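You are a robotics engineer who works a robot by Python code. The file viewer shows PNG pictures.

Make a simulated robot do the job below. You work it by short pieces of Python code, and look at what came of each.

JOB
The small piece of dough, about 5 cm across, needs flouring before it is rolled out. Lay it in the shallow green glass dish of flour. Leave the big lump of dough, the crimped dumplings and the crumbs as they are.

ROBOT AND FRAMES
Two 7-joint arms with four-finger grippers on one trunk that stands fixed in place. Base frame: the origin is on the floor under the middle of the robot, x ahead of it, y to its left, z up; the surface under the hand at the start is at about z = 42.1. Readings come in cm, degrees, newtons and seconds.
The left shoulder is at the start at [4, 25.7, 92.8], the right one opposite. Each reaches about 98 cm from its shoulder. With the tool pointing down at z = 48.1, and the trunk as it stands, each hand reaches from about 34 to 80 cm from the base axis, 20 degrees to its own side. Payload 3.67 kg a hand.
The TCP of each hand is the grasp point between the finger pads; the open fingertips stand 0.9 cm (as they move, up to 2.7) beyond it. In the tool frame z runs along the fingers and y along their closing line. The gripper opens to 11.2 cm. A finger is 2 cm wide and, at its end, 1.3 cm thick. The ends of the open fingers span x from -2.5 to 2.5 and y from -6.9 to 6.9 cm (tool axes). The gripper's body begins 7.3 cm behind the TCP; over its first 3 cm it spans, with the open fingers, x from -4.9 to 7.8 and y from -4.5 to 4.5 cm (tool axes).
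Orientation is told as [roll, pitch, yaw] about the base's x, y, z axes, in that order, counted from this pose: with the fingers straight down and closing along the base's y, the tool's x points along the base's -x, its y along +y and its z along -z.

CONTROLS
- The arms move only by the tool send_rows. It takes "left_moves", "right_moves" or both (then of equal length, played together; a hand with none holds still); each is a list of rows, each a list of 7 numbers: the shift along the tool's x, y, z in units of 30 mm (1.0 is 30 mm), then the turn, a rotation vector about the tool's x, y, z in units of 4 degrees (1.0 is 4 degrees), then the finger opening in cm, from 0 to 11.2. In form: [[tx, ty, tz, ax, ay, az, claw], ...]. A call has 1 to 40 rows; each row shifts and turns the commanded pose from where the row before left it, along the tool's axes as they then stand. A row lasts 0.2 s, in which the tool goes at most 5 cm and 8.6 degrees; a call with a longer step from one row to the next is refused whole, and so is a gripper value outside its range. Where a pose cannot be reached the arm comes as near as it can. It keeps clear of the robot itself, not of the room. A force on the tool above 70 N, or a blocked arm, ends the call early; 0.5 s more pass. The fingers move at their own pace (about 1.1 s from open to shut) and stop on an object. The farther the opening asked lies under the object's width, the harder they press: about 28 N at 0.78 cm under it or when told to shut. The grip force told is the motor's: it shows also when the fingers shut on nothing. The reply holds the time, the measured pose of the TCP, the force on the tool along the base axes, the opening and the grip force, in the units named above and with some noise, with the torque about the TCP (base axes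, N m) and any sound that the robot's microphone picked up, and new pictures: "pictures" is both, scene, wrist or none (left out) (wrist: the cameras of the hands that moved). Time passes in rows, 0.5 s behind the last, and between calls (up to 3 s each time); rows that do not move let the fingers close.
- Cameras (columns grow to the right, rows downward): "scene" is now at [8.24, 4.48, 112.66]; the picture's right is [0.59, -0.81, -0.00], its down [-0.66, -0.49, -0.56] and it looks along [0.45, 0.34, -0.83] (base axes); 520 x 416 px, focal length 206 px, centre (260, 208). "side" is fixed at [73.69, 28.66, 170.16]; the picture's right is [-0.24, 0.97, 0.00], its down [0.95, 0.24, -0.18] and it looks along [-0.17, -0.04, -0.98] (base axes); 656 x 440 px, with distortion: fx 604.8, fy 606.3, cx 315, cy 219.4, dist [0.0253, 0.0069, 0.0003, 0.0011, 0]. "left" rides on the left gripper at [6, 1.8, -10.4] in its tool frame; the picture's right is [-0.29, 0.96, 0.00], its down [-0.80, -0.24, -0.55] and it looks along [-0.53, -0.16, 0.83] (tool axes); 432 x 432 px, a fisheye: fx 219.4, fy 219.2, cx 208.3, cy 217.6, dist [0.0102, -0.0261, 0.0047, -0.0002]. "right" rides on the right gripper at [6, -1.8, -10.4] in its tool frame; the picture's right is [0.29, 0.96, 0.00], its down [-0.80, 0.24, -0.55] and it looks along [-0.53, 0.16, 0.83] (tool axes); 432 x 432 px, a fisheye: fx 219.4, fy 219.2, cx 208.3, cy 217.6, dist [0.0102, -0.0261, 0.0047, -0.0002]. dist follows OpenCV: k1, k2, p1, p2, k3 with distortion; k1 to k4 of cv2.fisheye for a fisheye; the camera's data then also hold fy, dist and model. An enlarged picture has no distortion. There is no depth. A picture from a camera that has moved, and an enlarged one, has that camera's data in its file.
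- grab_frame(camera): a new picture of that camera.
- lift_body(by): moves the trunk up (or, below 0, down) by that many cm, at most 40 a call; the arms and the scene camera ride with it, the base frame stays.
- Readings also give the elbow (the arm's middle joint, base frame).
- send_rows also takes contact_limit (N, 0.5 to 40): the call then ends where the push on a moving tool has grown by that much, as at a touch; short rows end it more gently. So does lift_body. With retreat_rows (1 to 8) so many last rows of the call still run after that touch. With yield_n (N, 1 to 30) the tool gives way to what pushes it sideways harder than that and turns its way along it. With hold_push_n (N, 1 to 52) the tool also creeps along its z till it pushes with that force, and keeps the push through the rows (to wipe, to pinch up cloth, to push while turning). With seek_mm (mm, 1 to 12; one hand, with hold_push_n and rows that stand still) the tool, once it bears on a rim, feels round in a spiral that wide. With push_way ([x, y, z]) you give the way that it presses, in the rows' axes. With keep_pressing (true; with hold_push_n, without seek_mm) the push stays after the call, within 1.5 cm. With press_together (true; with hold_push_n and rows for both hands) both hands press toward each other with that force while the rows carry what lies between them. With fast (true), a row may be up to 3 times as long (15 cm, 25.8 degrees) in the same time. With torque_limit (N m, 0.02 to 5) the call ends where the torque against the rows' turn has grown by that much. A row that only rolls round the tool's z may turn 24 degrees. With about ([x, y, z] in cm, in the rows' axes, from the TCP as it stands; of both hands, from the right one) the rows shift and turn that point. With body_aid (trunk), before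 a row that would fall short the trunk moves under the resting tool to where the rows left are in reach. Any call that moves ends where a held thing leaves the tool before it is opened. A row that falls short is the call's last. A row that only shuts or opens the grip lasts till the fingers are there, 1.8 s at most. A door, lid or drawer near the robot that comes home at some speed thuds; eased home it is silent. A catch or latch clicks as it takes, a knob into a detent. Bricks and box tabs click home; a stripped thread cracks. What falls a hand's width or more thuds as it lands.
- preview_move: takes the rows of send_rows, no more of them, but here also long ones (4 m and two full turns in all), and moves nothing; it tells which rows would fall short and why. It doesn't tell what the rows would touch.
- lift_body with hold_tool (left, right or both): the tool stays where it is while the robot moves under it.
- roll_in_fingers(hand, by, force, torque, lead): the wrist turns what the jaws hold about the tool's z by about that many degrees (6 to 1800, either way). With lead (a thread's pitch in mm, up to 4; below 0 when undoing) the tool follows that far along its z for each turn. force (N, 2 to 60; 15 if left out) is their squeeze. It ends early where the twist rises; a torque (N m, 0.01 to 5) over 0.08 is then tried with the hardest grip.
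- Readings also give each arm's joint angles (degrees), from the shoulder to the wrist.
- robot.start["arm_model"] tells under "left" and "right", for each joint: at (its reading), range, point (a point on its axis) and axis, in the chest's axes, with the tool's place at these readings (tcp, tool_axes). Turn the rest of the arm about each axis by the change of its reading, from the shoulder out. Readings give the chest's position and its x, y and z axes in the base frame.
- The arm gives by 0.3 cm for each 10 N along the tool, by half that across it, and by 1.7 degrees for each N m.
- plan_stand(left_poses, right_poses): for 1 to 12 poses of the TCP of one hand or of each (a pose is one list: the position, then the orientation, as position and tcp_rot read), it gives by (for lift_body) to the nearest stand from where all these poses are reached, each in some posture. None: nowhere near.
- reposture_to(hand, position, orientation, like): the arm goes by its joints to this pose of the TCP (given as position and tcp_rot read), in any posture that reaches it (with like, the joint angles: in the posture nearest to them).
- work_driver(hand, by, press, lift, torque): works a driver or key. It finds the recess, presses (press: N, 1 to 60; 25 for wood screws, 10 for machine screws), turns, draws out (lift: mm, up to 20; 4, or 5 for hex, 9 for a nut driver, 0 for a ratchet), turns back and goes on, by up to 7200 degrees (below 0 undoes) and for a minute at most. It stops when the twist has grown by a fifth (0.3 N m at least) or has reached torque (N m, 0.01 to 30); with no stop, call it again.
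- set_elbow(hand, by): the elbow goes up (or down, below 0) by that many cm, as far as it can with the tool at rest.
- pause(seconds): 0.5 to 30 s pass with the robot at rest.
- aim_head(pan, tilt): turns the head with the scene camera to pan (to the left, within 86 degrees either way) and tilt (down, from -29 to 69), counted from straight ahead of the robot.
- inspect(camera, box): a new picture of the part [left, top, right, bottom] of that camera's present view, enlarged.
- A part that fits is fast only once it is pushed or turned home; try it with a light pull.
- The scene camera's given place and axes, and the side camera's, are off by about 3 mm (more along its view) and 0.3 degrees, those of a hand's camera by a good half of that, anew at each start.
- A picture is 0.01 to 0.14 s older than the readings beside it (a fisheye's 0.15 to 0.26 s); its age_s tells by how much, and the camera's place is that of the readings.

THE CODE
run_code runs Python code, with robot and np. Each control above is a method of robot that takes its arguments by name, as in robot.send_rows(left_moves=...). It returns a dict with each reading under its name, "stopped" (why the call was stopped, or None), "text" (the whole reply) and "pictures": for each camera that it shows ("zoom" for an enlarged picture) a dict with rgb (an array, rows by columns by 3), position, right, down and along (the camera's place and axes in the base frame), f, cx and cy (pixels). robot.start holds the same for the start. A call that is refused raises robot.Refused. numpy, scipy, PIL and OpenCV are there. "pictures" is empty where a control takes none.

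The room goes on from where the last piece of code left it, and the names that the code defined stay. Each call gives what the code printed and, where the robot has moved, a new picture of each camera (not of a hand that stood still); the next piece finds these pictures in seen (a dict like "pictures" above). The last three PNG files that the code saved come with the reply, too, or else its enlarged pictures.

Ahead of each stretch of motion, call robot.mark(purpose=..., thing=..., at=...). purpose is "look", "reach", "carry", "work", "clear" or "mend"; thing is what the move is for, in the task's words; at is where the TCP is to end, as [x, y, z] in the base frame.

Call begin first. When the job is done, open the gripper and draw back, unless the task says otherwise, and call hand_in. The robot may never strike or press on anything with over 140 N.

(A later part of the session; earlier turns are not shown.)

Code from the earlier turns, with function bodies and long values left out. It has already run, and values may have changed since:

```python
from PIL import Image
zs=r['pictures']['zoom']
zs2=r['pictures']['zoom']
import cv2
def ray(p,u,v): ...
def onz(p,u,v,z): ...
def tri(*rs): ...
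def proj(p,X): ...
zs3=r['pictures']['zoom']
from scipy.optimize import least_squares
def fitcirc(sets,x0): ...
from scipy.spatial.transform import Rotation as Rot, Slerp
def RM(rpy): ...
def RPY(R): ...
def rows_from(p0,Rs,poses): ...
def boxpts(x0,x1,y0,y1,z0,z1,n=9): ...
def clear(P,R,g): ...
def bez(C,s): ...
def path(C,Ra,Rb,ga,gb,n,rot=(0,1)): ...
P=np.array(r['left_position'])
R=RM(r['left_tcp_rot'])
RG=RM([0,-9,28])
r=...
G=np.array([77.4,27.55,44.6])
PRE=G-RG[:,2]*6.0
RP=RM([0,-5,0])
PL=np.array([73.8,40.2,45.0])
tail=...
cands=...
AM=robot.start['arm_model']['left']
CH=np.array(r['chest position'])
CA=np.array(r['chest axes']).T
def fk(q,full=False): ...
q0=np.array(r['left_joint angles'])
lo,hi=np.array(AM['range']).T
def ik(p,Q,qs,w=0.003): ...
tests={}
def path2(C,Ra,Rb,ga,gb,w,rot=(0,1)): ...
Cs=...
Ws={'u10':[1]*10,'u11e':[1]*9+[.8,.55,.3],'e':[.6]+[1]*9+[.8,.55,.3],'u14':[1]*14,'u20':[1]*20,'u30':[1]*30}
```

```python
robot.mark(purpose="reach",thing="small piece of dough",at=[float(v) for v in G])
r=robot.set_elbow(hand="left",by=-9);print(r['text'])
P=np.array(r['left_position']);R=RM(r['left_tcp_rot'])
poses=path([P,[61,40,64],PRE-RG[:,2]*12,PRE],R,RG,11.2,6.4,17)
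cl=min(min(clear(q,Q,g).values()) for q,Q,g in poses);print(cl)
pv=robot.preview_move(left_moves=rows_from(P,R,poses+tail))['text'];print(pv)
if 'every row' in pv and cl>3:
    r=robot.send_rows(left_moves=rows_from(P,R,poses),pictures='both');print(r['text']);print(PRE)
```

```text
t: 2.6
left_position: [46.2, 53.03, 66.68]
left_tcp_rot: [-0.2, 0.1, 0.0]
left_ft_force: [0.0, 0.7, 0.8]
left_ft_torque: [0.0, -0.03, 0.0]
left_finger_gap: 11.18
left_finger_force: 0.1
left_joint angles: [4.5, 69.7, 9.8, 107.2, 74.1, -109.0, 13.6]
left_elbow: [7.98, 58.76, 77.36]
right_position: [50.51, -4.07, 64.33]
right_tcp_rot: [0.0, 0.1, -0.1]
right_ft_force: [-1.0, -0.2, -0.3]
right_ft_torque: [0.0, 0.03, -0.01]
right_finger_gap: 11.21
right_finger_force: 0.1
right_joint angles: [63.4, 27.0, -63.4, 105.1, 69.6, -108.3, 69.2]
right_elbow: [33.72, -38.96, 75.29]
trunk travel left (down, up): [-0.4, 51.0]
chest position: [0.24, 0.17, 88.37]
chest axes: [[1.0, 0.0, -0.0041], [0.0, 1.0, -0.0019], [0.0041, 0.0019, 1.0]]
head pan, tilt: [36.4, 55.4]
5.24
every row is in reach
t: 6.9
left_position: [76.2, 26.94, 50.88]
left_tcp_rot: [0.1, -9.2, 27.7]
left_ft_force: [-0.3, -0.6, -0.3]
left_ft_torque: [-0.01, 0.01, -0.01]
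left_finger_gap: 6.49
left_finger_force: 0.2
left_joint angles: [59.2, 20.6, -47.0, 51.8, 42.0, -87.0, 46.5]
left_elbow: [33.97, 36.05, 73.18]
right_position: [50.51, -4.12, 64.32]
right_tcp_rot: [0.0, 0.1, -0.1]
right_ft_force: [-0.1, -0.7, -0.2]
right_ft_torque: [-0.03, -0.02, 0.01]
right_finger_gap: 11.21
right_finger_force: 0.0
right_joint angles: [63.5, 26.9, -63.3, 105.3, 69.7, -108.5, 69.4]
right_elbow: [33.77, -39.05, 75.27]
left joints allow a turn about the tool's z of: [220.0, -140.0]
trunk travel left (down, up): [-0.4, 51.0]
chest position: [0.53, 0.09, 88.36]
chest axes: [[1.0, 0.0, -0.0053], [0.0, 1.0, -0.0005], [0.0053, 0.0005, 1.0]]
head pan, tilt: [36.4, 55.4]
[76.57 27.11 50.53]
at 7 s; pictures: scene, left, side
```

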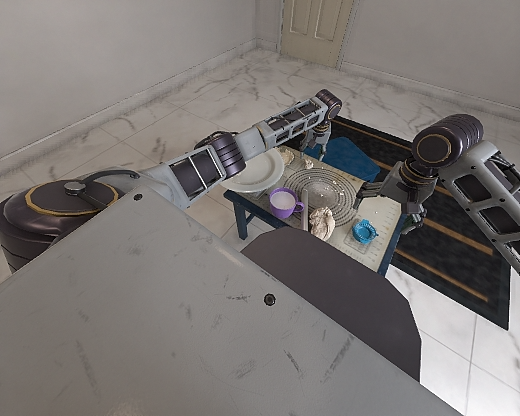

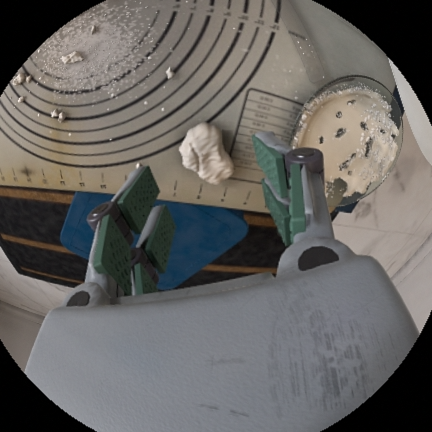

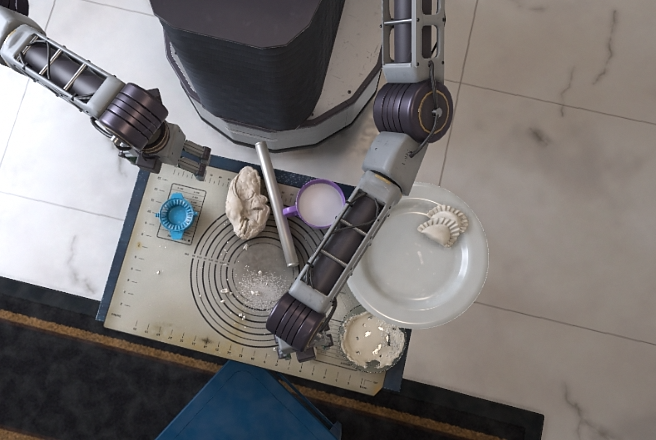

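```python
ra=robot.inspect(camera="left", box=[110,50,310,250]); w1=ra['pictures']['zoom'];print({k:v for k,v in w1.items() if k!='rgb'}); print(ra['text'])
ra=robot.inspect(camera="left", box=[280,60,425,205]); w2=ra['pictures']['zoom']
ra=robot.inspect(camera="scene", box=[285,125,345,180]); s4=ra['pictures']['zoom']
```

```text
{'position': array([68.75, 24.98, 60.3 ]), 'right': array([-0.19,  0.98,  0.05]), 'down': array([0.73, 0.11, 0.67]), 'along': array([ 0.65,  0.17, -0.74]), 'f': 337.7, 'cx': 211.3, 'cy': 370.7, 'age_s': 0.199}
1.54 times; it has an f, cx and cy of its own
at 7 s; pictures: 098_zoom.png, 099_zoom.png, 100_zoom.png
```

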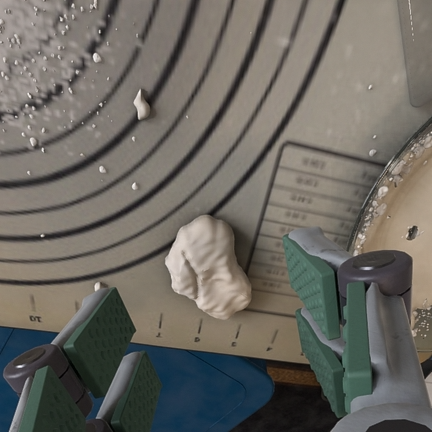

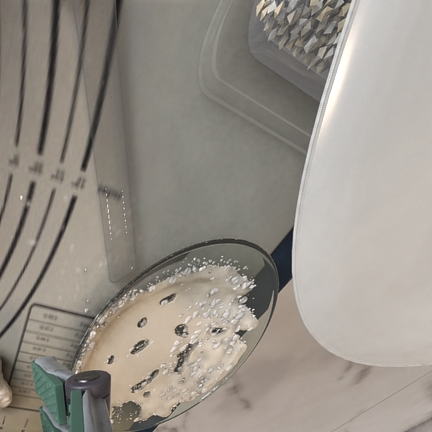

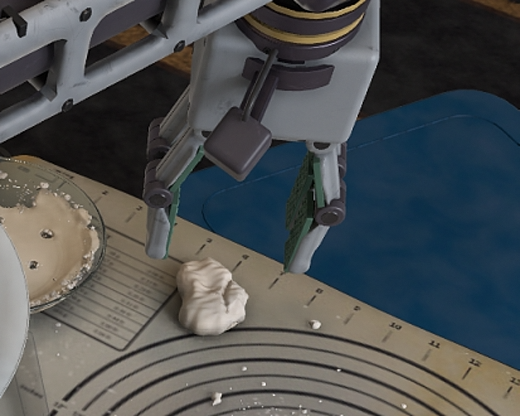

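```python
pairs=[((285,143),(210,140)),((142,104),(101,109)),((135,186),(85,163)),((102,169),(61,150)),((100,287),(30,257))]
for a,b in pairs: print(tri(ray(w1,*a),ray(zs,*b)))
def ortho(p,z,x0=64,x1=84,y0=18,y1=50,s=25):
    xs=np.arange(x0,x1,1/s);ys=np.arange(y0,y1,1/s)
    X,Y=np.meshgrid(xs,ys,indexing='ij');uv=proj(p,np.stack([X,Y,np.full_like(X,z)],-1)).astype(np.float32)
    return cv2.remap(np.ascontiguousarray(p['rgb']),uv[...,0],uv[...,1],cv2.INTER_CUBIC)
ra=robot.inspect(camera="left", box=[165,110,250,195]); w3=ra['pictures']['zoom']
ra=robot.inspect(camera="left", box=[300,85,400,190]); w4=ra['pictures']['zoom']
Image.fromarray(np.vstack([ortho(zs,41.9),ortho(w1,41.9)])).save('o.png')
Image.fromarray(np.hstack([w3['rgb'],w4['rgb']])).resize((1296,648),Image.LANCZOS).save('w.png')
P=np.array(r['left_position']);R=RM(r['left_tcp_rot'])
def tool_on(p,u,v,ax,val):
    o,d=ray(p,u,v);o=R.T@(o-P);d=R.T@d;return o+d*(val-o[ax])/d[ax]
for uv in [(115,288),(136,331),(141,352),(161,383)]: print('neg',tool_on(w1,*uv,1,-3.25))
for uv in [(284,236),(291,286),(296,311),(301,348)]: print('pos',tool_on(w1,*uv,1,3.25))
print(tool_on(w1,115,288,0,2.5),tool_on(w1,284,236,0,2.5),tool_on(w1,161,383,0,-2.5),tool_on(w1,301,348,0,-2.5))
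print('scene',tool_on(s4,285,270,0,2.5),tool_on(s4,167,257,0,2.5))
print(R.T@(tri(ray(w1,115,288),ray(s4,285,270))[0]-P))
```

```text
(array([70.8 , 29.82, 41.38]), [np.float64(0.1599165421967302), np.float64(0.1599165421967144)])
(array([70.67, 23.16, 39.86]), [np.float64(0.12807339083011837), np.float64(0.1280733908301033)])
(array([73.87, 23.11, 41.17]), [np.float64(0.09586254059056068), np.float64(0.09586254059056995)])
(array([73.44, 21.57, 41.25]), [np.float64(0.16346298786933822), np.float64(0.16346298786935595)])
(array([79.62, 21.41, 41.7 ]), [np.float64(0.131231186281241), np.float64(0.13123118628122887)])
neg [ 2.5  -3.25  2.53]
neg [ 0.48 -3.25  2.6 ]
neg [-0.29 -3.25  2.07]
neg [-2.44 -3.25  2.65]
pos [3.05 3.25 0.45]
pos [1.25 3.25 0.84]
pos [0.35 3.25 0.68]
pos [-1.47  3.25  1.09]
[ 2.5  -3.25  2.54] [2.5  3.54 2.56] [-2.5  -3.28  2.73] [-2.5   3.46  2.71]
scene [ 2.5  -2.79  2.9 ] [2.5  3.78 2.82]
[ 2.6  -2.98  2.57]
at 7 s; pictures: o.png, w.png
```

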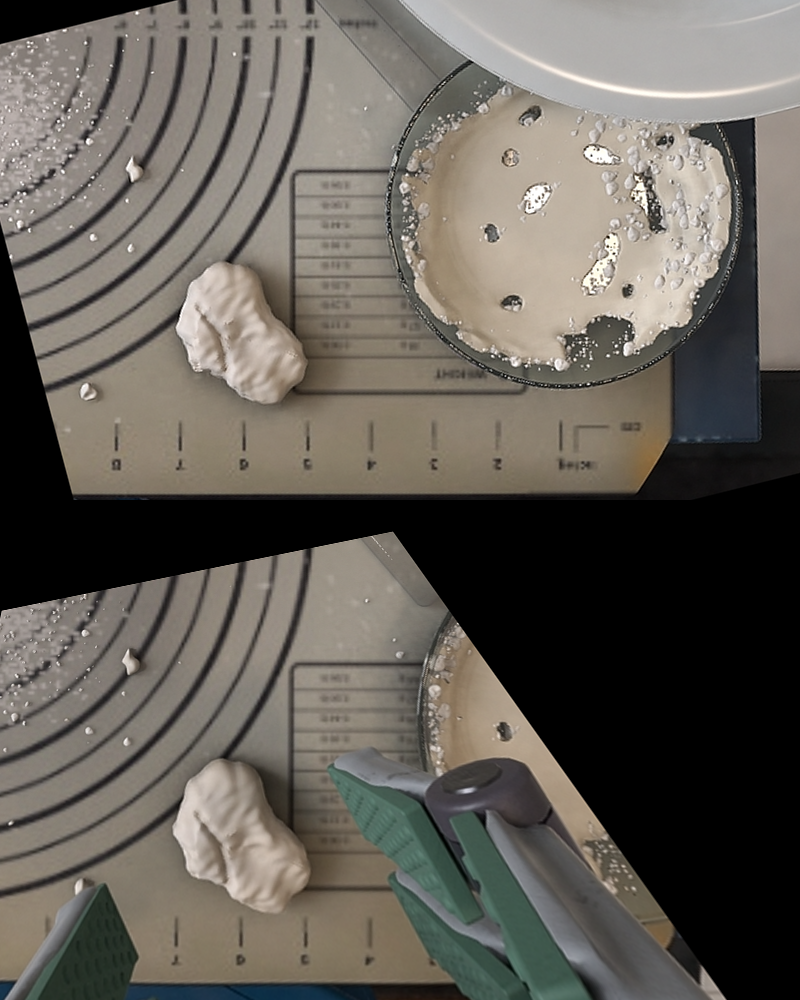

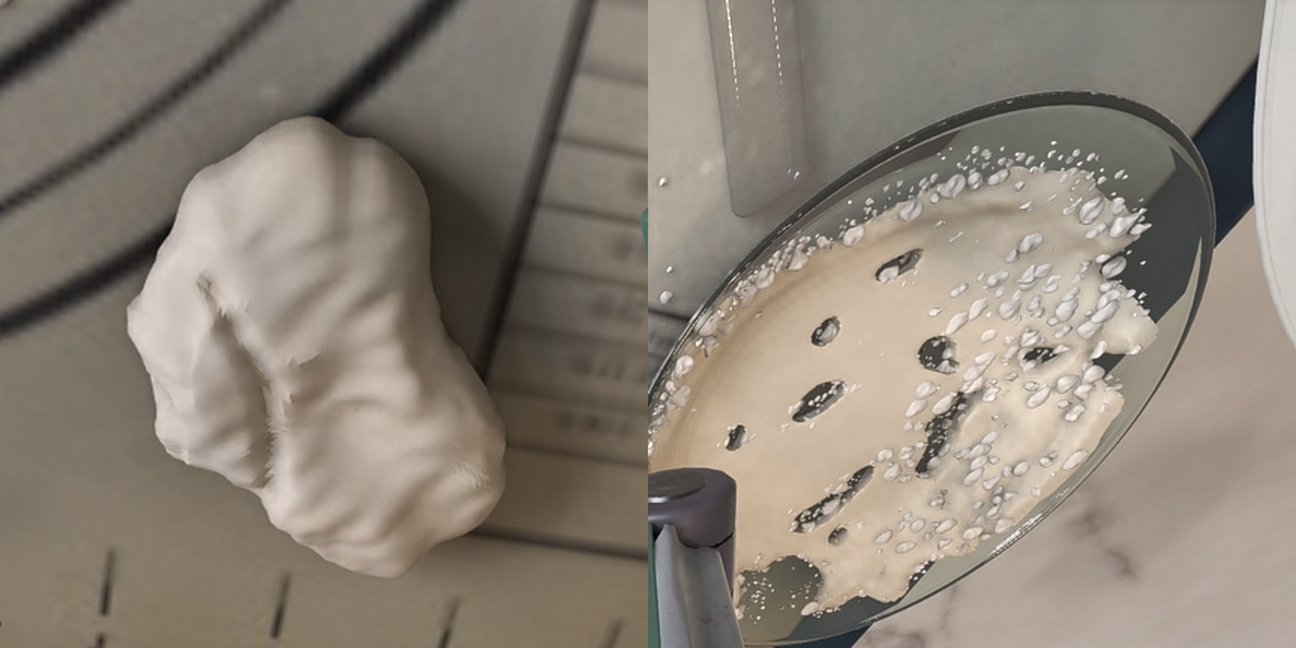

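```python
off=np.mean([onz(w1,*a,42.15)-onz(zs,*b,42.15) for a,b in [pairs[0],pairs[2],pairs[3]]],0);print(off)
def sh(p,o): q=dict(p);q['position']=np.array(p['position'])+o;return q
ZS,ZS2,ZS3=sh(zs,off),sh(zs2,off),sh(zs3,off)
for a,b in [((205,285),(262,147)),((315,357),(330,198)),((470,472),(433,298)),((270,440),(293,268))]:
    print('dough',tri(ray(w3,a[0]/1.5,a[1]/1.5),ray(ZS3,*b)))
for a,b in [((736,437),(337,215)),((826,331),(362,167)),((820,401),(375,199)),((898,265),(383,141)),((838,535),(423,281)),((937,353),(425,179)),((1040,354),(473,181))]:
    print('floor',tri(ray(w4,a[0]/1.5-432,a[1]/1.5),ray(ZS,*b)))
dish=fitcirc([(ZS,[(265,215),(393,344),(520,215),(349,93),(303,307),(484,305)]),(w4,[((u/1.5-432),v/1.5) for u,v in [(1080,90),(1216,210),(900,132),(760,238),(1100,462),(900,612)]])],[72,40,44,7]);print(dish)
plate=fitcirc([(ZS2,[(400,195),(520,81),(636,198),(518,315)]),(ZS,[(294,0),(350,91),(430,152),(540,181),(655,160)]),(w2,[(352,0),(318,120),(292,265),(310,335),(385,366)])],[55,42,52,13]);print(plate)
```

```text
[-0.35 -0.12 -0.  ]
dough (array([75.87, 25.78, 43.57]), [np.float64(0.019996418446057426), np.float64(0.01999641844605837)])
dough (array([76.46, 27.21, 43.67]), [np.float64(0.037491077263140785), np.float64(0.03749107726315343)])
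dough (array([77.75, 29.49, 43.48]), [np.float64(0.02987724774911455), np.float64(0.029877247749103657)])
dough (array([77.85, 26.88, 43.29]), [np.float64(0.010329760057975031), np.float64(0.010329760057977432)])
floor (array([72.94, 37.44, 42.95]), [np.float64(0.03539088598273221), np.float64(0.0353908859826961)])
floor (array([70.01, 38.2 , 42.93]), [np.float64(0.00590232254097572), np.float64(0.005902322540967571)])
floor (array([71.58, 39.29, 42.93]), [np.float64(0.03278651252065485), np.float64(0.03278651252067877)])
floor (array([68.35, 39.01, 42.93]), [np.float64(0.012739292665790698), np.float64(0.012739292665774527)])
floor (array([75.27, 42.86, 43.01]), [np.float64(0.03225384390346492), np.float64(0.03225384390347528)])
floor (array([69.85, 41.75, 42.88]), [np.float64(0.046255483652164274), np.float64(0.046255483652150396)])
floor (array([69.32, 44.33, 43.24]), [np.float64(0.04080302970134417), np.float64(0.04080302970133836)])
(array([72.1 , 40.22, 44.7 ,  6.99]), array([-0.05, -0.04,  0.03, -0.08,  0.02, -0.04, -0.04, -0.01,  0.1 ,
        0.05, -0.03,  0.08]))
(array([54.21, 44.07, 50.91, 14.69]), array([-0.01,  0.02,  0.03, -0.04, -0.07,  0.01,  0.06,  0.03, -0.13,
       -0.01, -0.05,  0.04,  0.09,  0.05]))
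at 7 s; pictures: none, as the robot has not moved
```

```python
def pose_avg(n=8):
    ps=[];Rs=[]
    Cc=np.array([[-0.29,0.96,0.0],[-0.80,-0.24,-0.55],[-0.53,-0.16,0.83]]).T
    for i in range(n):
        g=robot.grab_frame(camera="left")
        if 'left_position' in g: ps.append(g['left_position']);continue
        p=g['pictures']['left'];ps.append(np.array(p['position'])-R@np.array([6,1.8,-10.4]))
    return np.mean(ps,0),np.std(ps,0)
Pa,sd=pose_avg();print(Pa,sd,P)
Pn=(Pa+P)/2 if sd.max()<0.01 else Pa
RG=RM([0,-5,29]);G=np.array([77.0,27.3,45.3])
poses=path([Pn,G+[0,0,2.5],G],R,RG,6.4,6.0,7)
rows=rows_from(Pn,R,poses)
pv=robot.preview_move(left_moves=rows)['text'];print(pv)
if 'every row' in pv and np.linalg.norm(Pa-P)<0.4:
    robot.mark(purpose="reach",thing="small piece of dough",at=[float(v) for v in G])
    r=robot.send_rows(left_moves=rows,contact_limit=5,pictures='wrist');print(r['text'][:330],r['stopped'])
    Image.fromarray(r['pictures']['left']['rgb']).save('pre.png')
    if r['stopped'] is None and np.linalg.norm(np.array(r['left_position'])-G)<0.4:
        r=robot.send_rows(left_moves=[[0,0,0,0,0,0,3.7],[0,0,0,0,0,0,3.7]]);print(r['text'][:330],r['stopped'])
```

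```text
[76.29 26.93 50.99] [0. 0. 0.] [76.2  26.94 50.88]
every row is in reach
t: 10.6
left_position: [77.22, 27.44, 45.4]
left_tcp_rot: [-0.1, -5.2, 29.4]
left_ft_force: [-0.2, 0.4, -0.1]
left_ft_torque: [0.06, -0.07, 0.01]
left_finger_gap: 6.21
left_finger_force: 0.0
left_joint angles: [62.4, 12.9, -46.3, 31.5, 42.4, -79.7, 40.1]
left_elbow: [35.97, 31.13, 74.13]
right_position: [50.5, -4.2, 64.22]
right None
t: 11.4
left_position: [77.22, 27.4, 45.31]
left_tcp_rot: [-0.1, -5.0, 29.3]
left_ft_force: [0.8, -0.7, -0.1]
left_mean force: [0.08, -0.12, 0.26]
left_ft_torque: [-0.03, -0.03, 0.0]
left_finger_gap: 3.66
left_finger_force: 0.3
left_joint angles: [62.3, 13.0, -46.3, 31.8, 42.4, -79.8, 40.2]
left_elbow: [35.73, 31.2, 74.07]
right None
at 11 s; pictures: scene, left, side, pre.png
```

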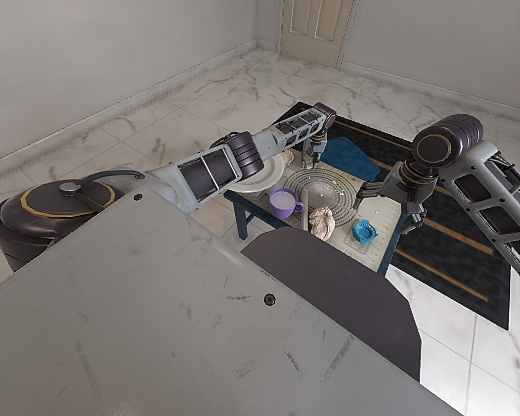

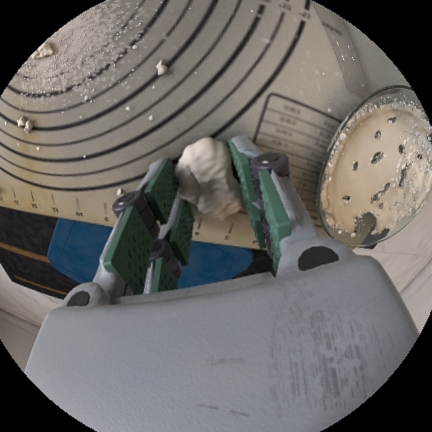

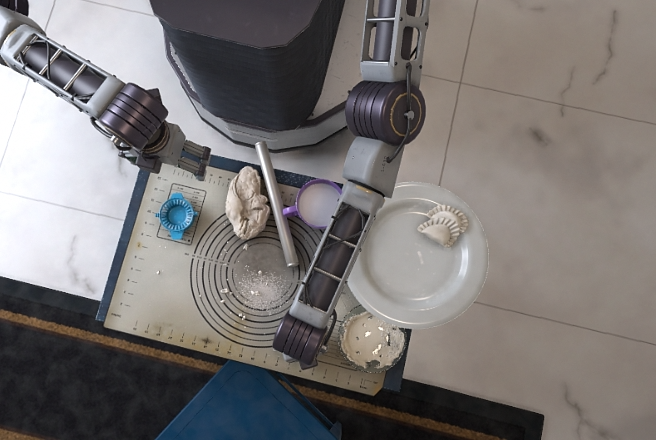

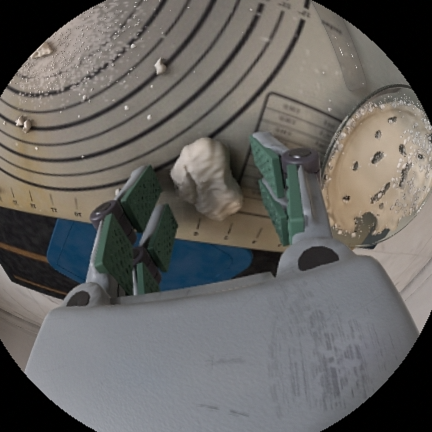

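```python
ra=robot.inspect(camera="left", box=[140,115,280,255]); w5=ra['pictures']['zoom']
ra=robot.inspect(camera="scene", box=[295,140,335,175]); s5=ra['pictures']['zoom']
```

```text
at 11 s; pictures: 115_zoom.png, 116_zoom.png
```

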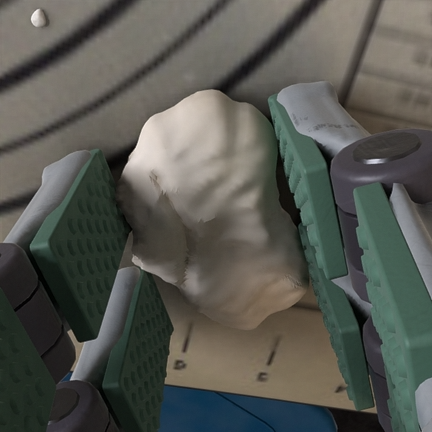

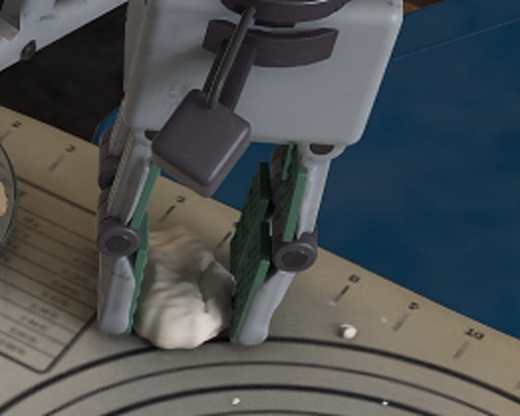

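```python
r=robot.send_rows(left_moves=[[0,0,0,0,0,0,3.25]]);print(r['text'][:330],r['stopped'])
ra=robot.inspect(camera="left", box=[140,115,280,255]); w6=ra['pictures']['zoom']
```

```text
t: 12.1
left_position: [77.23, 27.43, 45.29]
left_tcp_rot: [-0.1, -4.9, 29.3]
left_ft_force: [0.0, -1.0, 1.4]
left_mean force: [-0.11, -0.44, 0.22]
left_ft_torque: [0.01, -0.02, 0.03]
left_finger_gap: 3.18
left_finger_force: 1.3
left_joint angles: [62.5, 12.9, -46.2, 31.4, 42.4, -79.8, 40.0]
left_elbow: [36.14, 31.23, 74.31]
rig None
at 12 s; pictures: scene, left, side, 118_zoom.png
```

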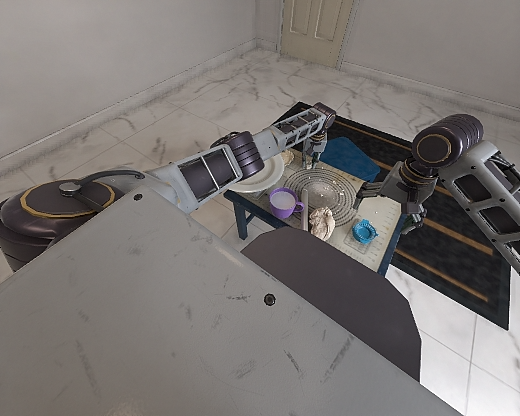

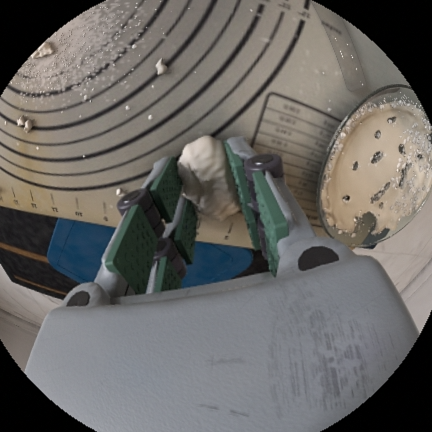

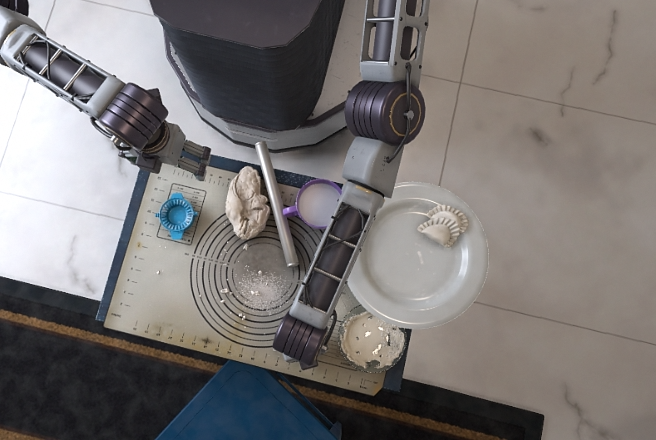

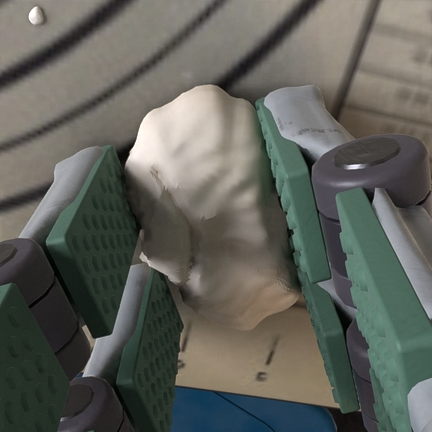

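```python
def clear(P,R,g):
    parts={'bbox':boxpts(-4.9,7.8,-4.5,4.5,-10.3,-7.3),'fing':boxpts(-2.8,2.8,-g/2-2,g/2+2,-7.3,2.7,13)}
    out={}
    for k,v in parts.items():
        W=np.array(P)+v@R.T
        dr=np.maximum(np.hypot(W[:,0]-54.21,W[:,1]-44.07)-14.72,0)
        dz=np.maximum(np.maximum(W[:,2]-51.1,50.2-W[:,2]),0)
        out[k]=round(float(np.hypot(dr,dz).min()),2)
    return out
P=np.array([77.22,27.42,45.31]);R=RM([-0.1,-5,29.3])
RP=RM([0,-5,-4]);PL=np.array([73.3,40.0,46.15])
robot.mark(purpose="carry",thing="small piece of dough",at=[float(v) for v in PL])
L=P+[0,0.3,4.2]
poses=path([P,P+[0,0,3],L],R,R,3.25,3.25,6)
r=robot.send_rows(left_moves=rows_from(P,R,poses));print(r['text'][:330],r['stopped'])
ra=robot.inspect(camera="left", box=[140,115,280,255]); w7=ra['pictures']['zoom']
ra=robot.inspect(camera="scene", box=[295,135,340,175]); s7=ra['pictures']['zoom']
print(clear(PL,RP,5))
```

```text
t: 13.7
left_position: [77.15, 27.75, 49.58]
left_tcp_rot: [-0.1, -5.0, 29.3]
left_ft_force: [-0.4, 0.7, -0.2]
left_ft_torque: [-0.06, 0.04, -0.03]
left_finger_gap: 3.12
left_finger_force: 0.4
left_joint angles: [63.0, 16.8, -47.5, 39.6, 44.8, -85.2, 42.6]
left_elbow: [35.6, 33.68, 74.68]
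right_position: [50.5, -4.2, 64.21]
righ None
{'bbox': 1.64, 'fing': 1.39}
at 14 s; pictures: scene, left, side, 121_zoom.png, 122_zoom.png
```

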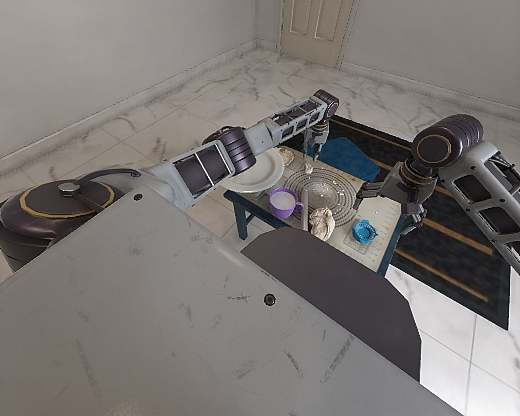

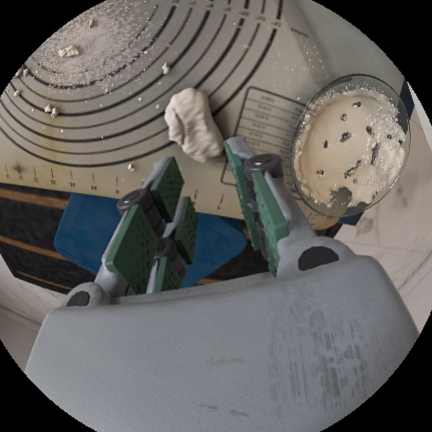

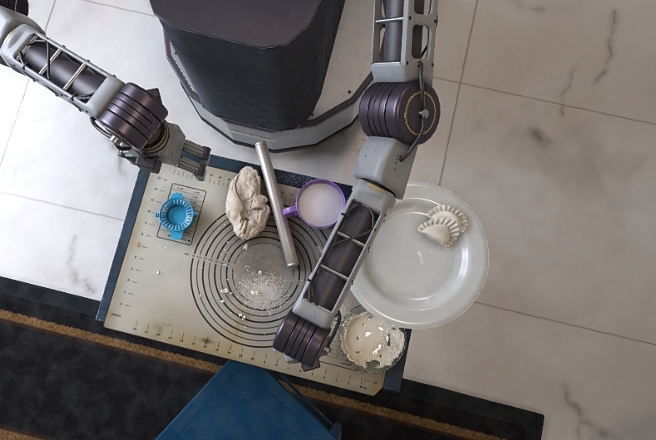

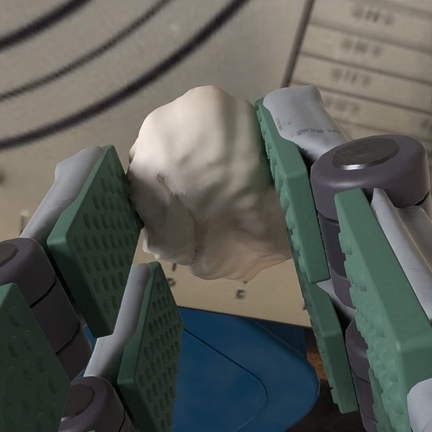

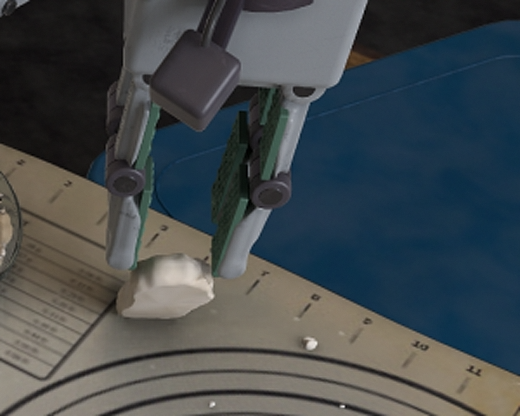

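```python
ra=robot.inspect(camera="left", box=[140,70,250,180]); w8=ra['pictures']['zoom']
ra=robot.inspect(camera="scene", box=[295,145,330,175]); s8=ra['pictures']['zoom']
o=ortho(w8,42.95,71,83,21,33,50).copy()
for k in range(13):
    cv2.line(o,(k*50,0),(k*50,600),(255,255,0),1);cv2.line(o,(0,k*50),(600,k*50),(255,255,0),1)
    cv2.putText(o,str(21+k),(k*50+2,12),0,0.4,(255,0,0));cv2.putText(o,str(71+k),(2,k*50+12),0,0.4,(0,0,255))
Image.fromarray(o).save('o.png');Image.fromarray(w8['rgb']).save('w8.png');Image.fromarray(s8['rgb']).save('s8.png')
```

```text
at 14 s; pictures: o.png, w8.png, s8.png
```

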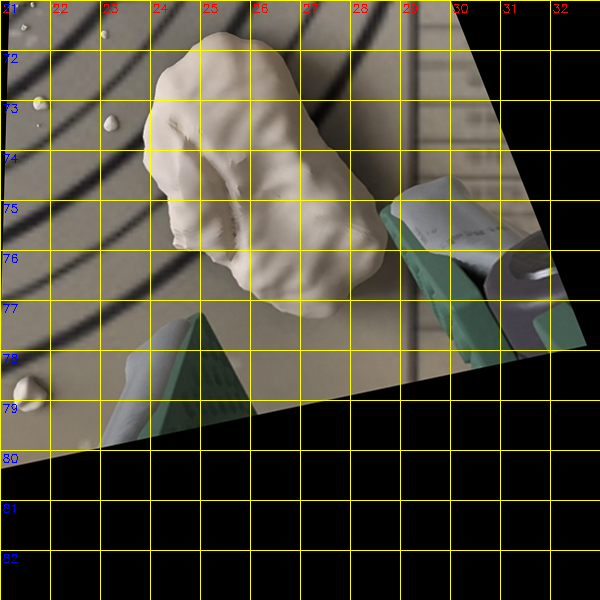

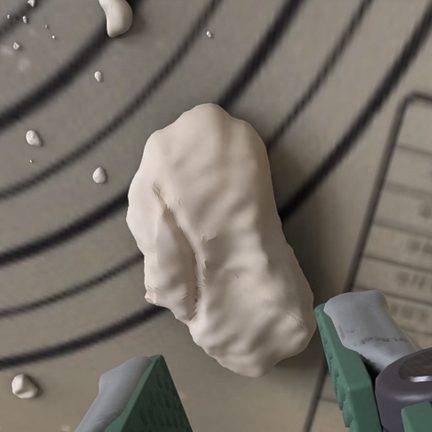

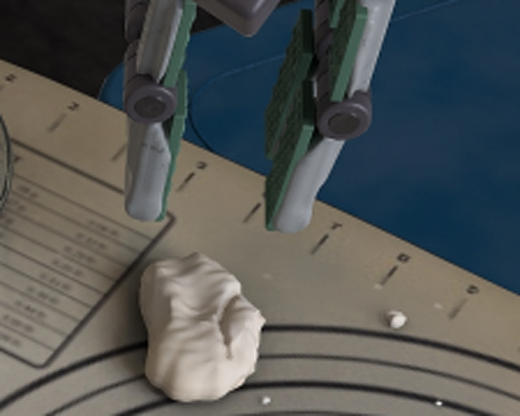

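```python
pts=[(205,103),(228,115),(250,125),(266,150),(274,195),(285,240),(310,285),(316,325),(305,350),(278,362),(255,377),(225,366),(195,342),(180,318),(147,298),(143,260),(127,225),(131,185),(150,135),(175,122)]
out=np.array([onz(w8,u,v,42.95)[:2] for u,v in pts])
m=cv2.moments(out.astype(np.float32));c=np.array([m['m10'],m['m01']])/m['m00'];print('centroid',c)
cr=onz(w8,99,175,42.27)[:2];print('crumb',cr)
a=np.radians(33);ex=np.array([np.cos(a),np.sin(a)]);ey=np.array([-np.sin(a),np.cos(a)])
v=(out-c)@ey;u=(out-c)@ex;print(v.min(),v.max(),u.min(),u.max(),(cr-c)@ex,(cr-c)@ey)
g=c+ex*0.15+ey*(-0.1)
G=np.array([g[0],g[1],45.12]);RG=RM([0,0,33]);print(G)
P=np.array([77.19,27.73,49.54]);R=RM([-0.1,-5,29.3])
poses=path([P,G+[0,0,4.2],G+[0,0,3],G],R,RG,5.2,5.2,8,rot=(0,0.6))
rows=rows_from(P,R,poses)
pv=robot.preview_move(left_moves=rows)['text'];print(pv)
if 'every row' in pv:
    robot.mark(purpose="mend",thing="small piece of dough",at=[float(v) for v in G])
    r=robot.send_rows(left_moves=rows,contact_limit=5,pictures='wrist');print(r['text'][:230],r['stopped'])
    Image.fromarray(r['pictures']['left']['rgb']).save('pre.png')
    if r['stopped'] is None and np.linalg.norm(np.array(r['left_position'])-G)<0.4:
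        r=robot.send_rows(left_moves=[[0,0,0,0,0,0,2.5]]);print(r['text'][:260],r['stopped'])
        ra=robot.inspect(camera="left", box=[140,115,280,255]); w9=ra['pictures']['zoom'];Image.fromarray(w9['rgb']).save('w9.png')
        ra=robot.inspect(camera="scene", box=[295,145,330,175]); s9=ra['pictures']['zoom'];Image.fromarray(s9['rgb']).save('s9.png')
```

```text
centroid [74.58 26.18]
crumb [73.6 23.1]
-2.1059124022809605 1.7211733867615886 -2.946504920016283 3.0462041903169346 -2.504121866667243 -2.04680310112932
[74.76 26.17 45.12]
every row is in reach
t: 17.1
left_position: [74.71, 26.07, 45.12]
left_tcp_rot: [0.1, 0.3, 32.9]
left_ft_force: [-0.6, 0.3, -0.6]
left_ft_torque: [-0.02, 0.01, 0.0]
left_finger_gap: 5.2
left_finger_force: 0.1
left_joint angles: [60.7, 14.2, -46.1, 35. None
t: 17.9
left_position: [74.91, 26.29, 45.08]
left_tcp_rot: [0.3, -0.3, 32.8]
left_ft_force: [-0.8, 0.5, 0.2]
left_mean force: [-0.19, 0.24, 0.2]
left_ft_torque: [-0.02, -0.02, 0.01]
left_finger_gap: 2.61
left_finger_force: 2.6
left_joint angles: [60.4, 14.5, - None
at 18 s; pictures: scene, left, side, pre.png, w9.png, s9.png
```

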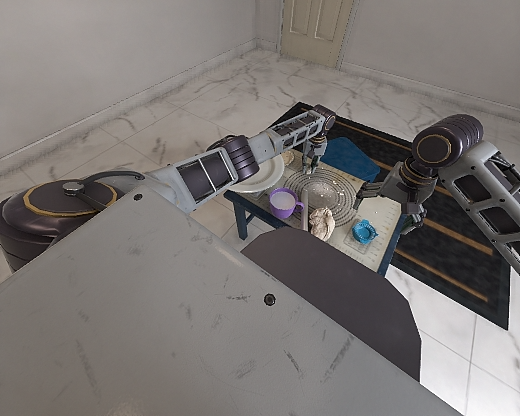

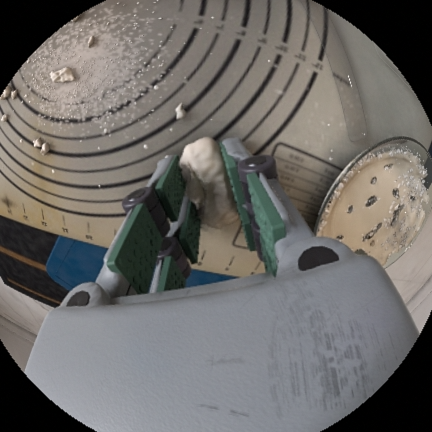

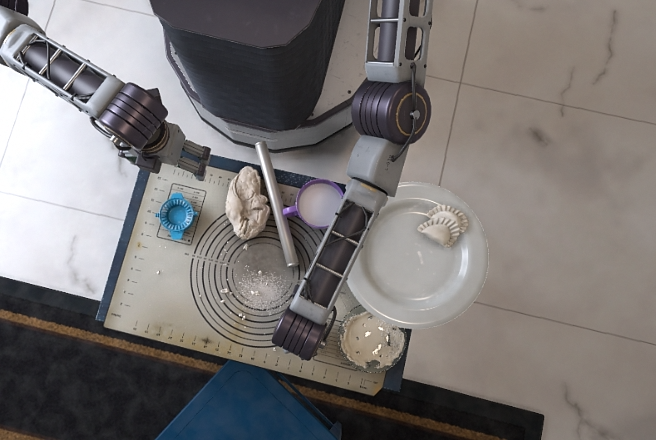

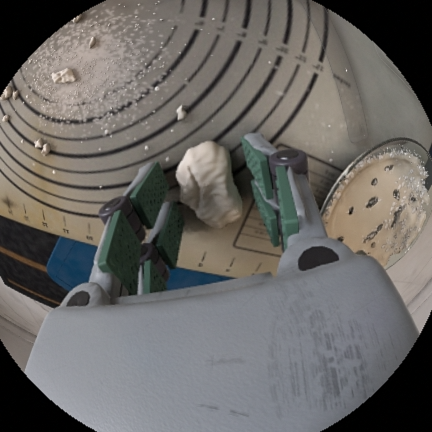

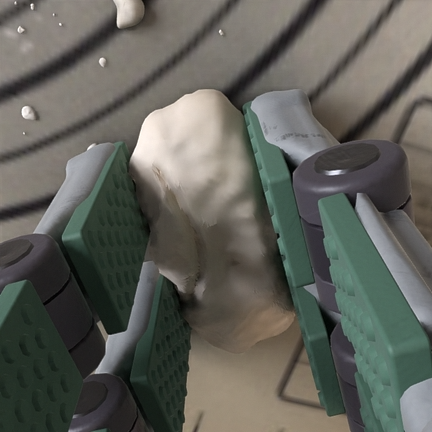

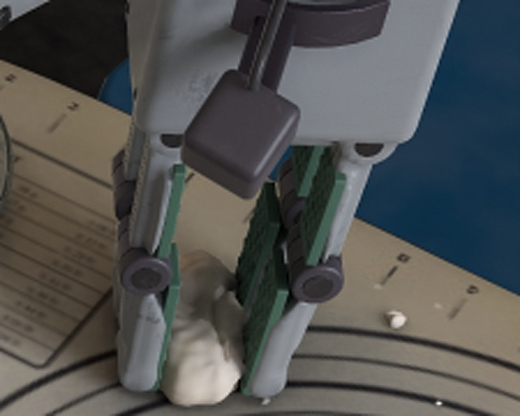

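```python
P=np.array([74.8,26.18,45.1]);R=RM([0.1,0,32.9])
RP=RM([0,0,0]);PL=np.array([73.1,40.0,45.98]);H=PL+[0,0,1.8]
def rimclear(q,Q):
    W=q+boxpts(-3.4,3.4,-2.7,2.7,0,3.1,11)@Q.T
    return float(np.hypot(np.hypot(W[:,0]-72.1,W[:,1]-40.22)-7,np.maximum(W[:,2]-44.7,0)).min())
C=[P,P+[0,0,6.2],H+[0.4,-1,4.0],H]
poses=path(C,R,RP,2.5,2.5,14,rot=(0.1,0.7))
rc=[rimclear(q,Q) for q,Q,g in poses];pc=[min(clear(q,Q,g).values()) for q,Q,g in poses];print(np.array(rc),pc,clear(PL,RP,4.6))
pv=robot.preview_move(left_moves=rows_from(P,R,poses+[(PL,RP,2.5)]))['text'];print(pv)
if 'every row' in pv and min(rc)>1.2 and min(pc)>1.0:
    robot.mark(purpose="carry",thing="small piece of dough",at=[float(v) for v in PL])
    r=robot.pause(seconds=0.5);print(r['left_finger_gap'],r['left_finger_force'])
    gg=2.5 if r['left_finger_force']>=1.4 else 2.2
    poses=path(C,R,RP,gg,gg,14,rot=(0.1,0.7))
    r=robot.send_rows(left_moves=rows_from(P,R,poses),pictures='wrist');print(r['text'][:230],r['stopped'])
    Image.fromarray(r['pictures']['left']['rgb']).save('over.png')
    if r['stopped'] is None and np.linalg.norm(np.array(r['left_position'])-H)<0.6:
        r=robot.send_rows(left_moves=rows_from(H,RP,path([H,PL],RP,RP,gg,gg,4)),contact_limit=3);print(r['text'][:230],r['stopped'])
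    ra=robot.inspect(camera="left", box=[100,70,320,270]); Image.fromarray(ra['pictures']['zoom']['rgb']).save('w10.png')
    ra=robot.inspect(camera="scene", box=[260,125,320,175]); Image.fromarray(ra['pictures']['zoom']['rgb']).save('s10.png')
```

```text
[3.72 3.62 3.3  2.74 2.16 2.01 2.41 2.56 2.45 2.1  1.71 1.61 1.67 1.72] [7.16, 7.26, 7.2, 6.7, 6.28, 5.27, 4.19, 3.32, 2.71, 2.13, 1.75, 1.53, 1.42, 1.39] {'bbox': 2.18, 'fing': 1.37}
every row is in reach
2.56 1.9
t: 21.5
left_position: [72.85, 40.14, 47.67]
left_tcp_rot: [-0.2, 0.1, 0.3]
left_ft_force: [0.1, -0.1, 0.1]
left_ft_torque: [-0.01, -0.02, -0.02]
left_finger_gap: 2.52
left_finger_force: 1.4
left_joint angles: [58.8, 28.3, -44.3,  None
t: 22.8
left_position: [73.14, 40.02, 45.91]
left_tcp_rot: [-0.2, 0.1, 0.3]
left_ft_force: [-0.5, 0.0, -0.6]
left_ft_torque: [0.01, 0.0, 0.02]
left_finger_gap: 2.52
left_finger_force: 0.9
left_joint angles: [59.1, 26.4, -44.5, 38. None
at 23 s; pictures: scene, left, side, over.png, w10.png, s10.png
```

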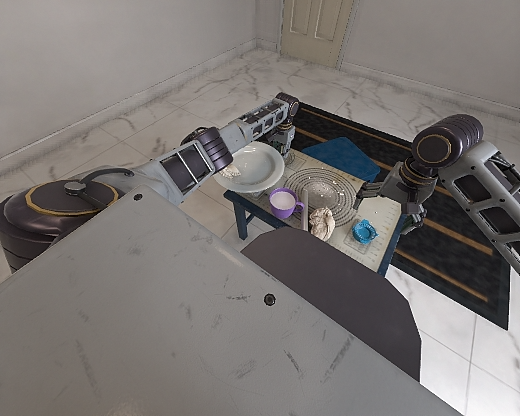

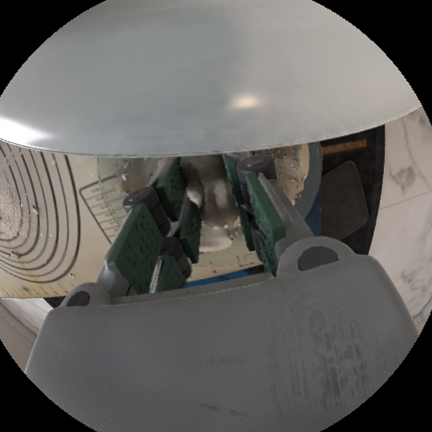

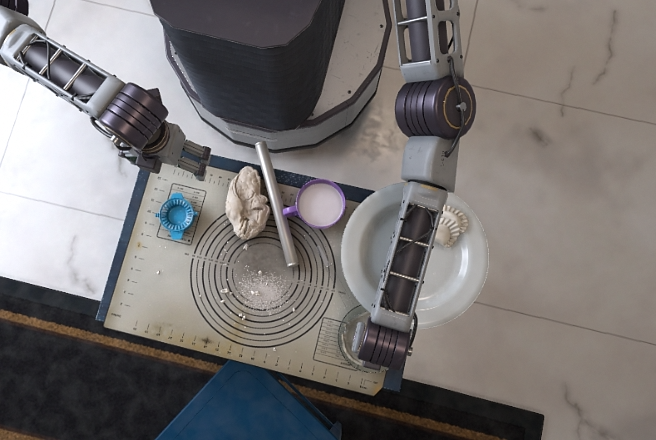

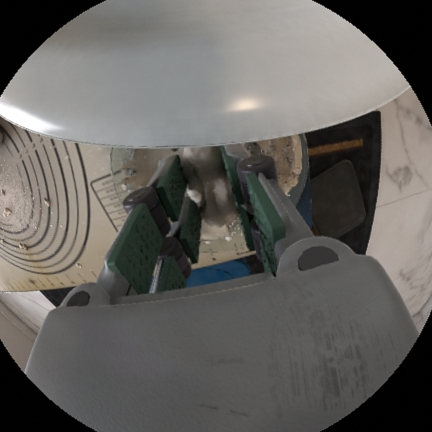

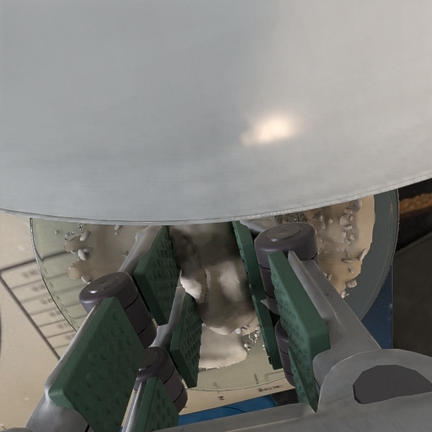

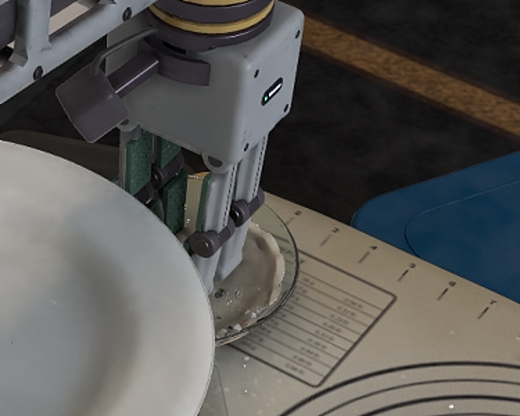

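```python
E=np.array([67,44,64.])
poses=[(PL,RP,3.8)]+path([PL,PL+[0.5,0,9],PL+[0.5,0,15],E],RP,RP,4.2,9.0,13)
pc=[min(clear(q,Q,g).values()) for q,Q,g in poses];print(pc)
rows=rows_from(PL,RP,poses)
pv=robot.preview_move(left_moves=rows)['text'];print(pv)
if 'every row' in pv and min(pc)>1:
    robot.mark(purpose="clear",thing="small piece of dough",at=[float(v) for v in E])
    r=robot.send_rows(left_moves=rows);print(r['text'][:230],r['stopped'], [l for l in r['text'].splitlines() if 'sound' in l])
    robot.inspect(camera="side", box=[280,280,430,400]);robot.inspect(camera="side", box=[90,130,500,410]);robot.inspect(camera="scene", box=[260,130,320,180])
```

```text
[1.37, 1.39, 1.44, 1.51, 1.56, 1.53, 2.05, 4.01, 6.06, 7.75, 8.92, 9.66, 10.07, 10.2]
every row is in reach
t: 27.6
left_position: [66.97, 44.08, 63.88]
left_tcp_rot: [-0.1, -0.1, 0.2]
left_ft_force: [1.1, 0.2, 0.6]
left_ft_torque: [0.03, 0.0, 0.03]
left_finger_gap: 8.96
left_finger_force: 0.0
left_joint angles: [59.3, 45.1, -40.3, 70.4 None []
at 28 s; pictures: scene, left, side, 141_zoom.png, 142_zoom.png, 143_zoom.png
```

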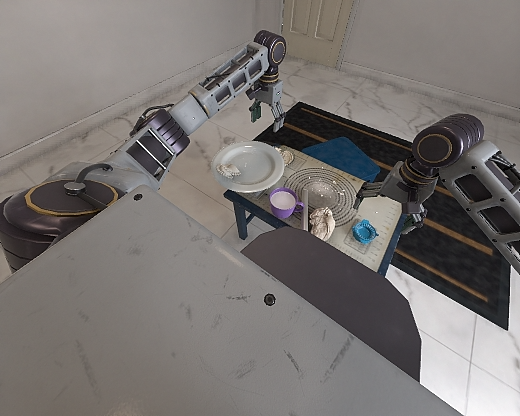

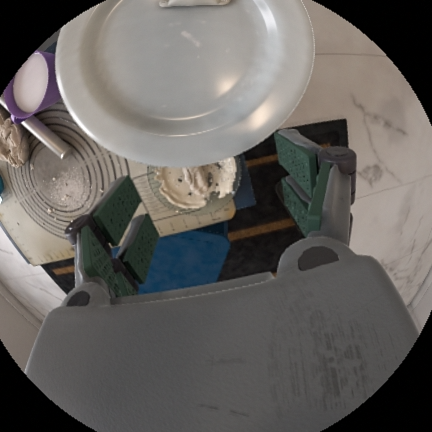

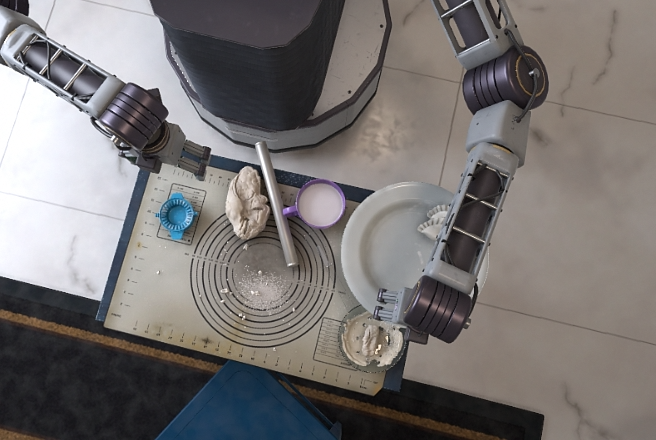

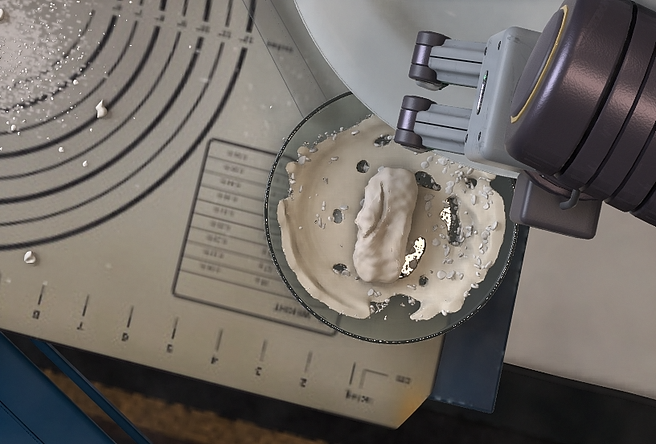

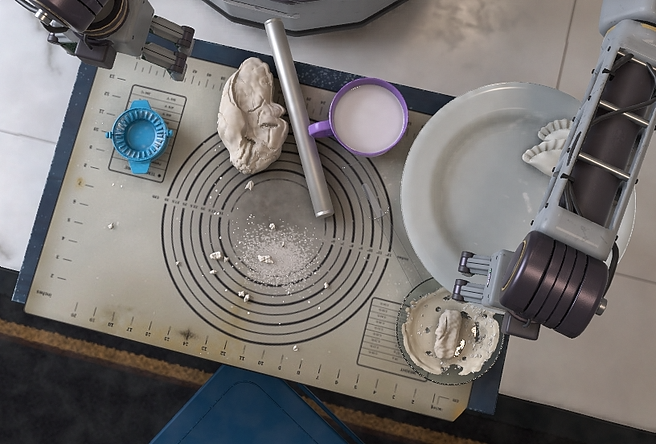

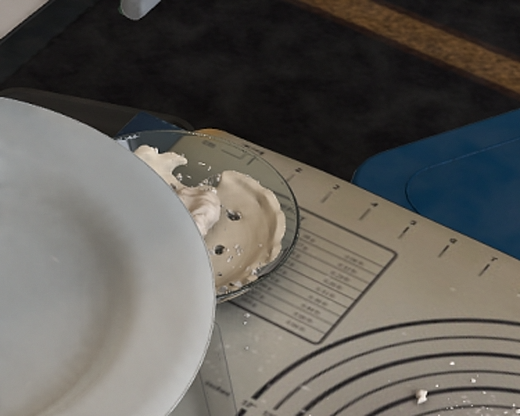

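Request:
hand_in()

```text
Handed in.
```

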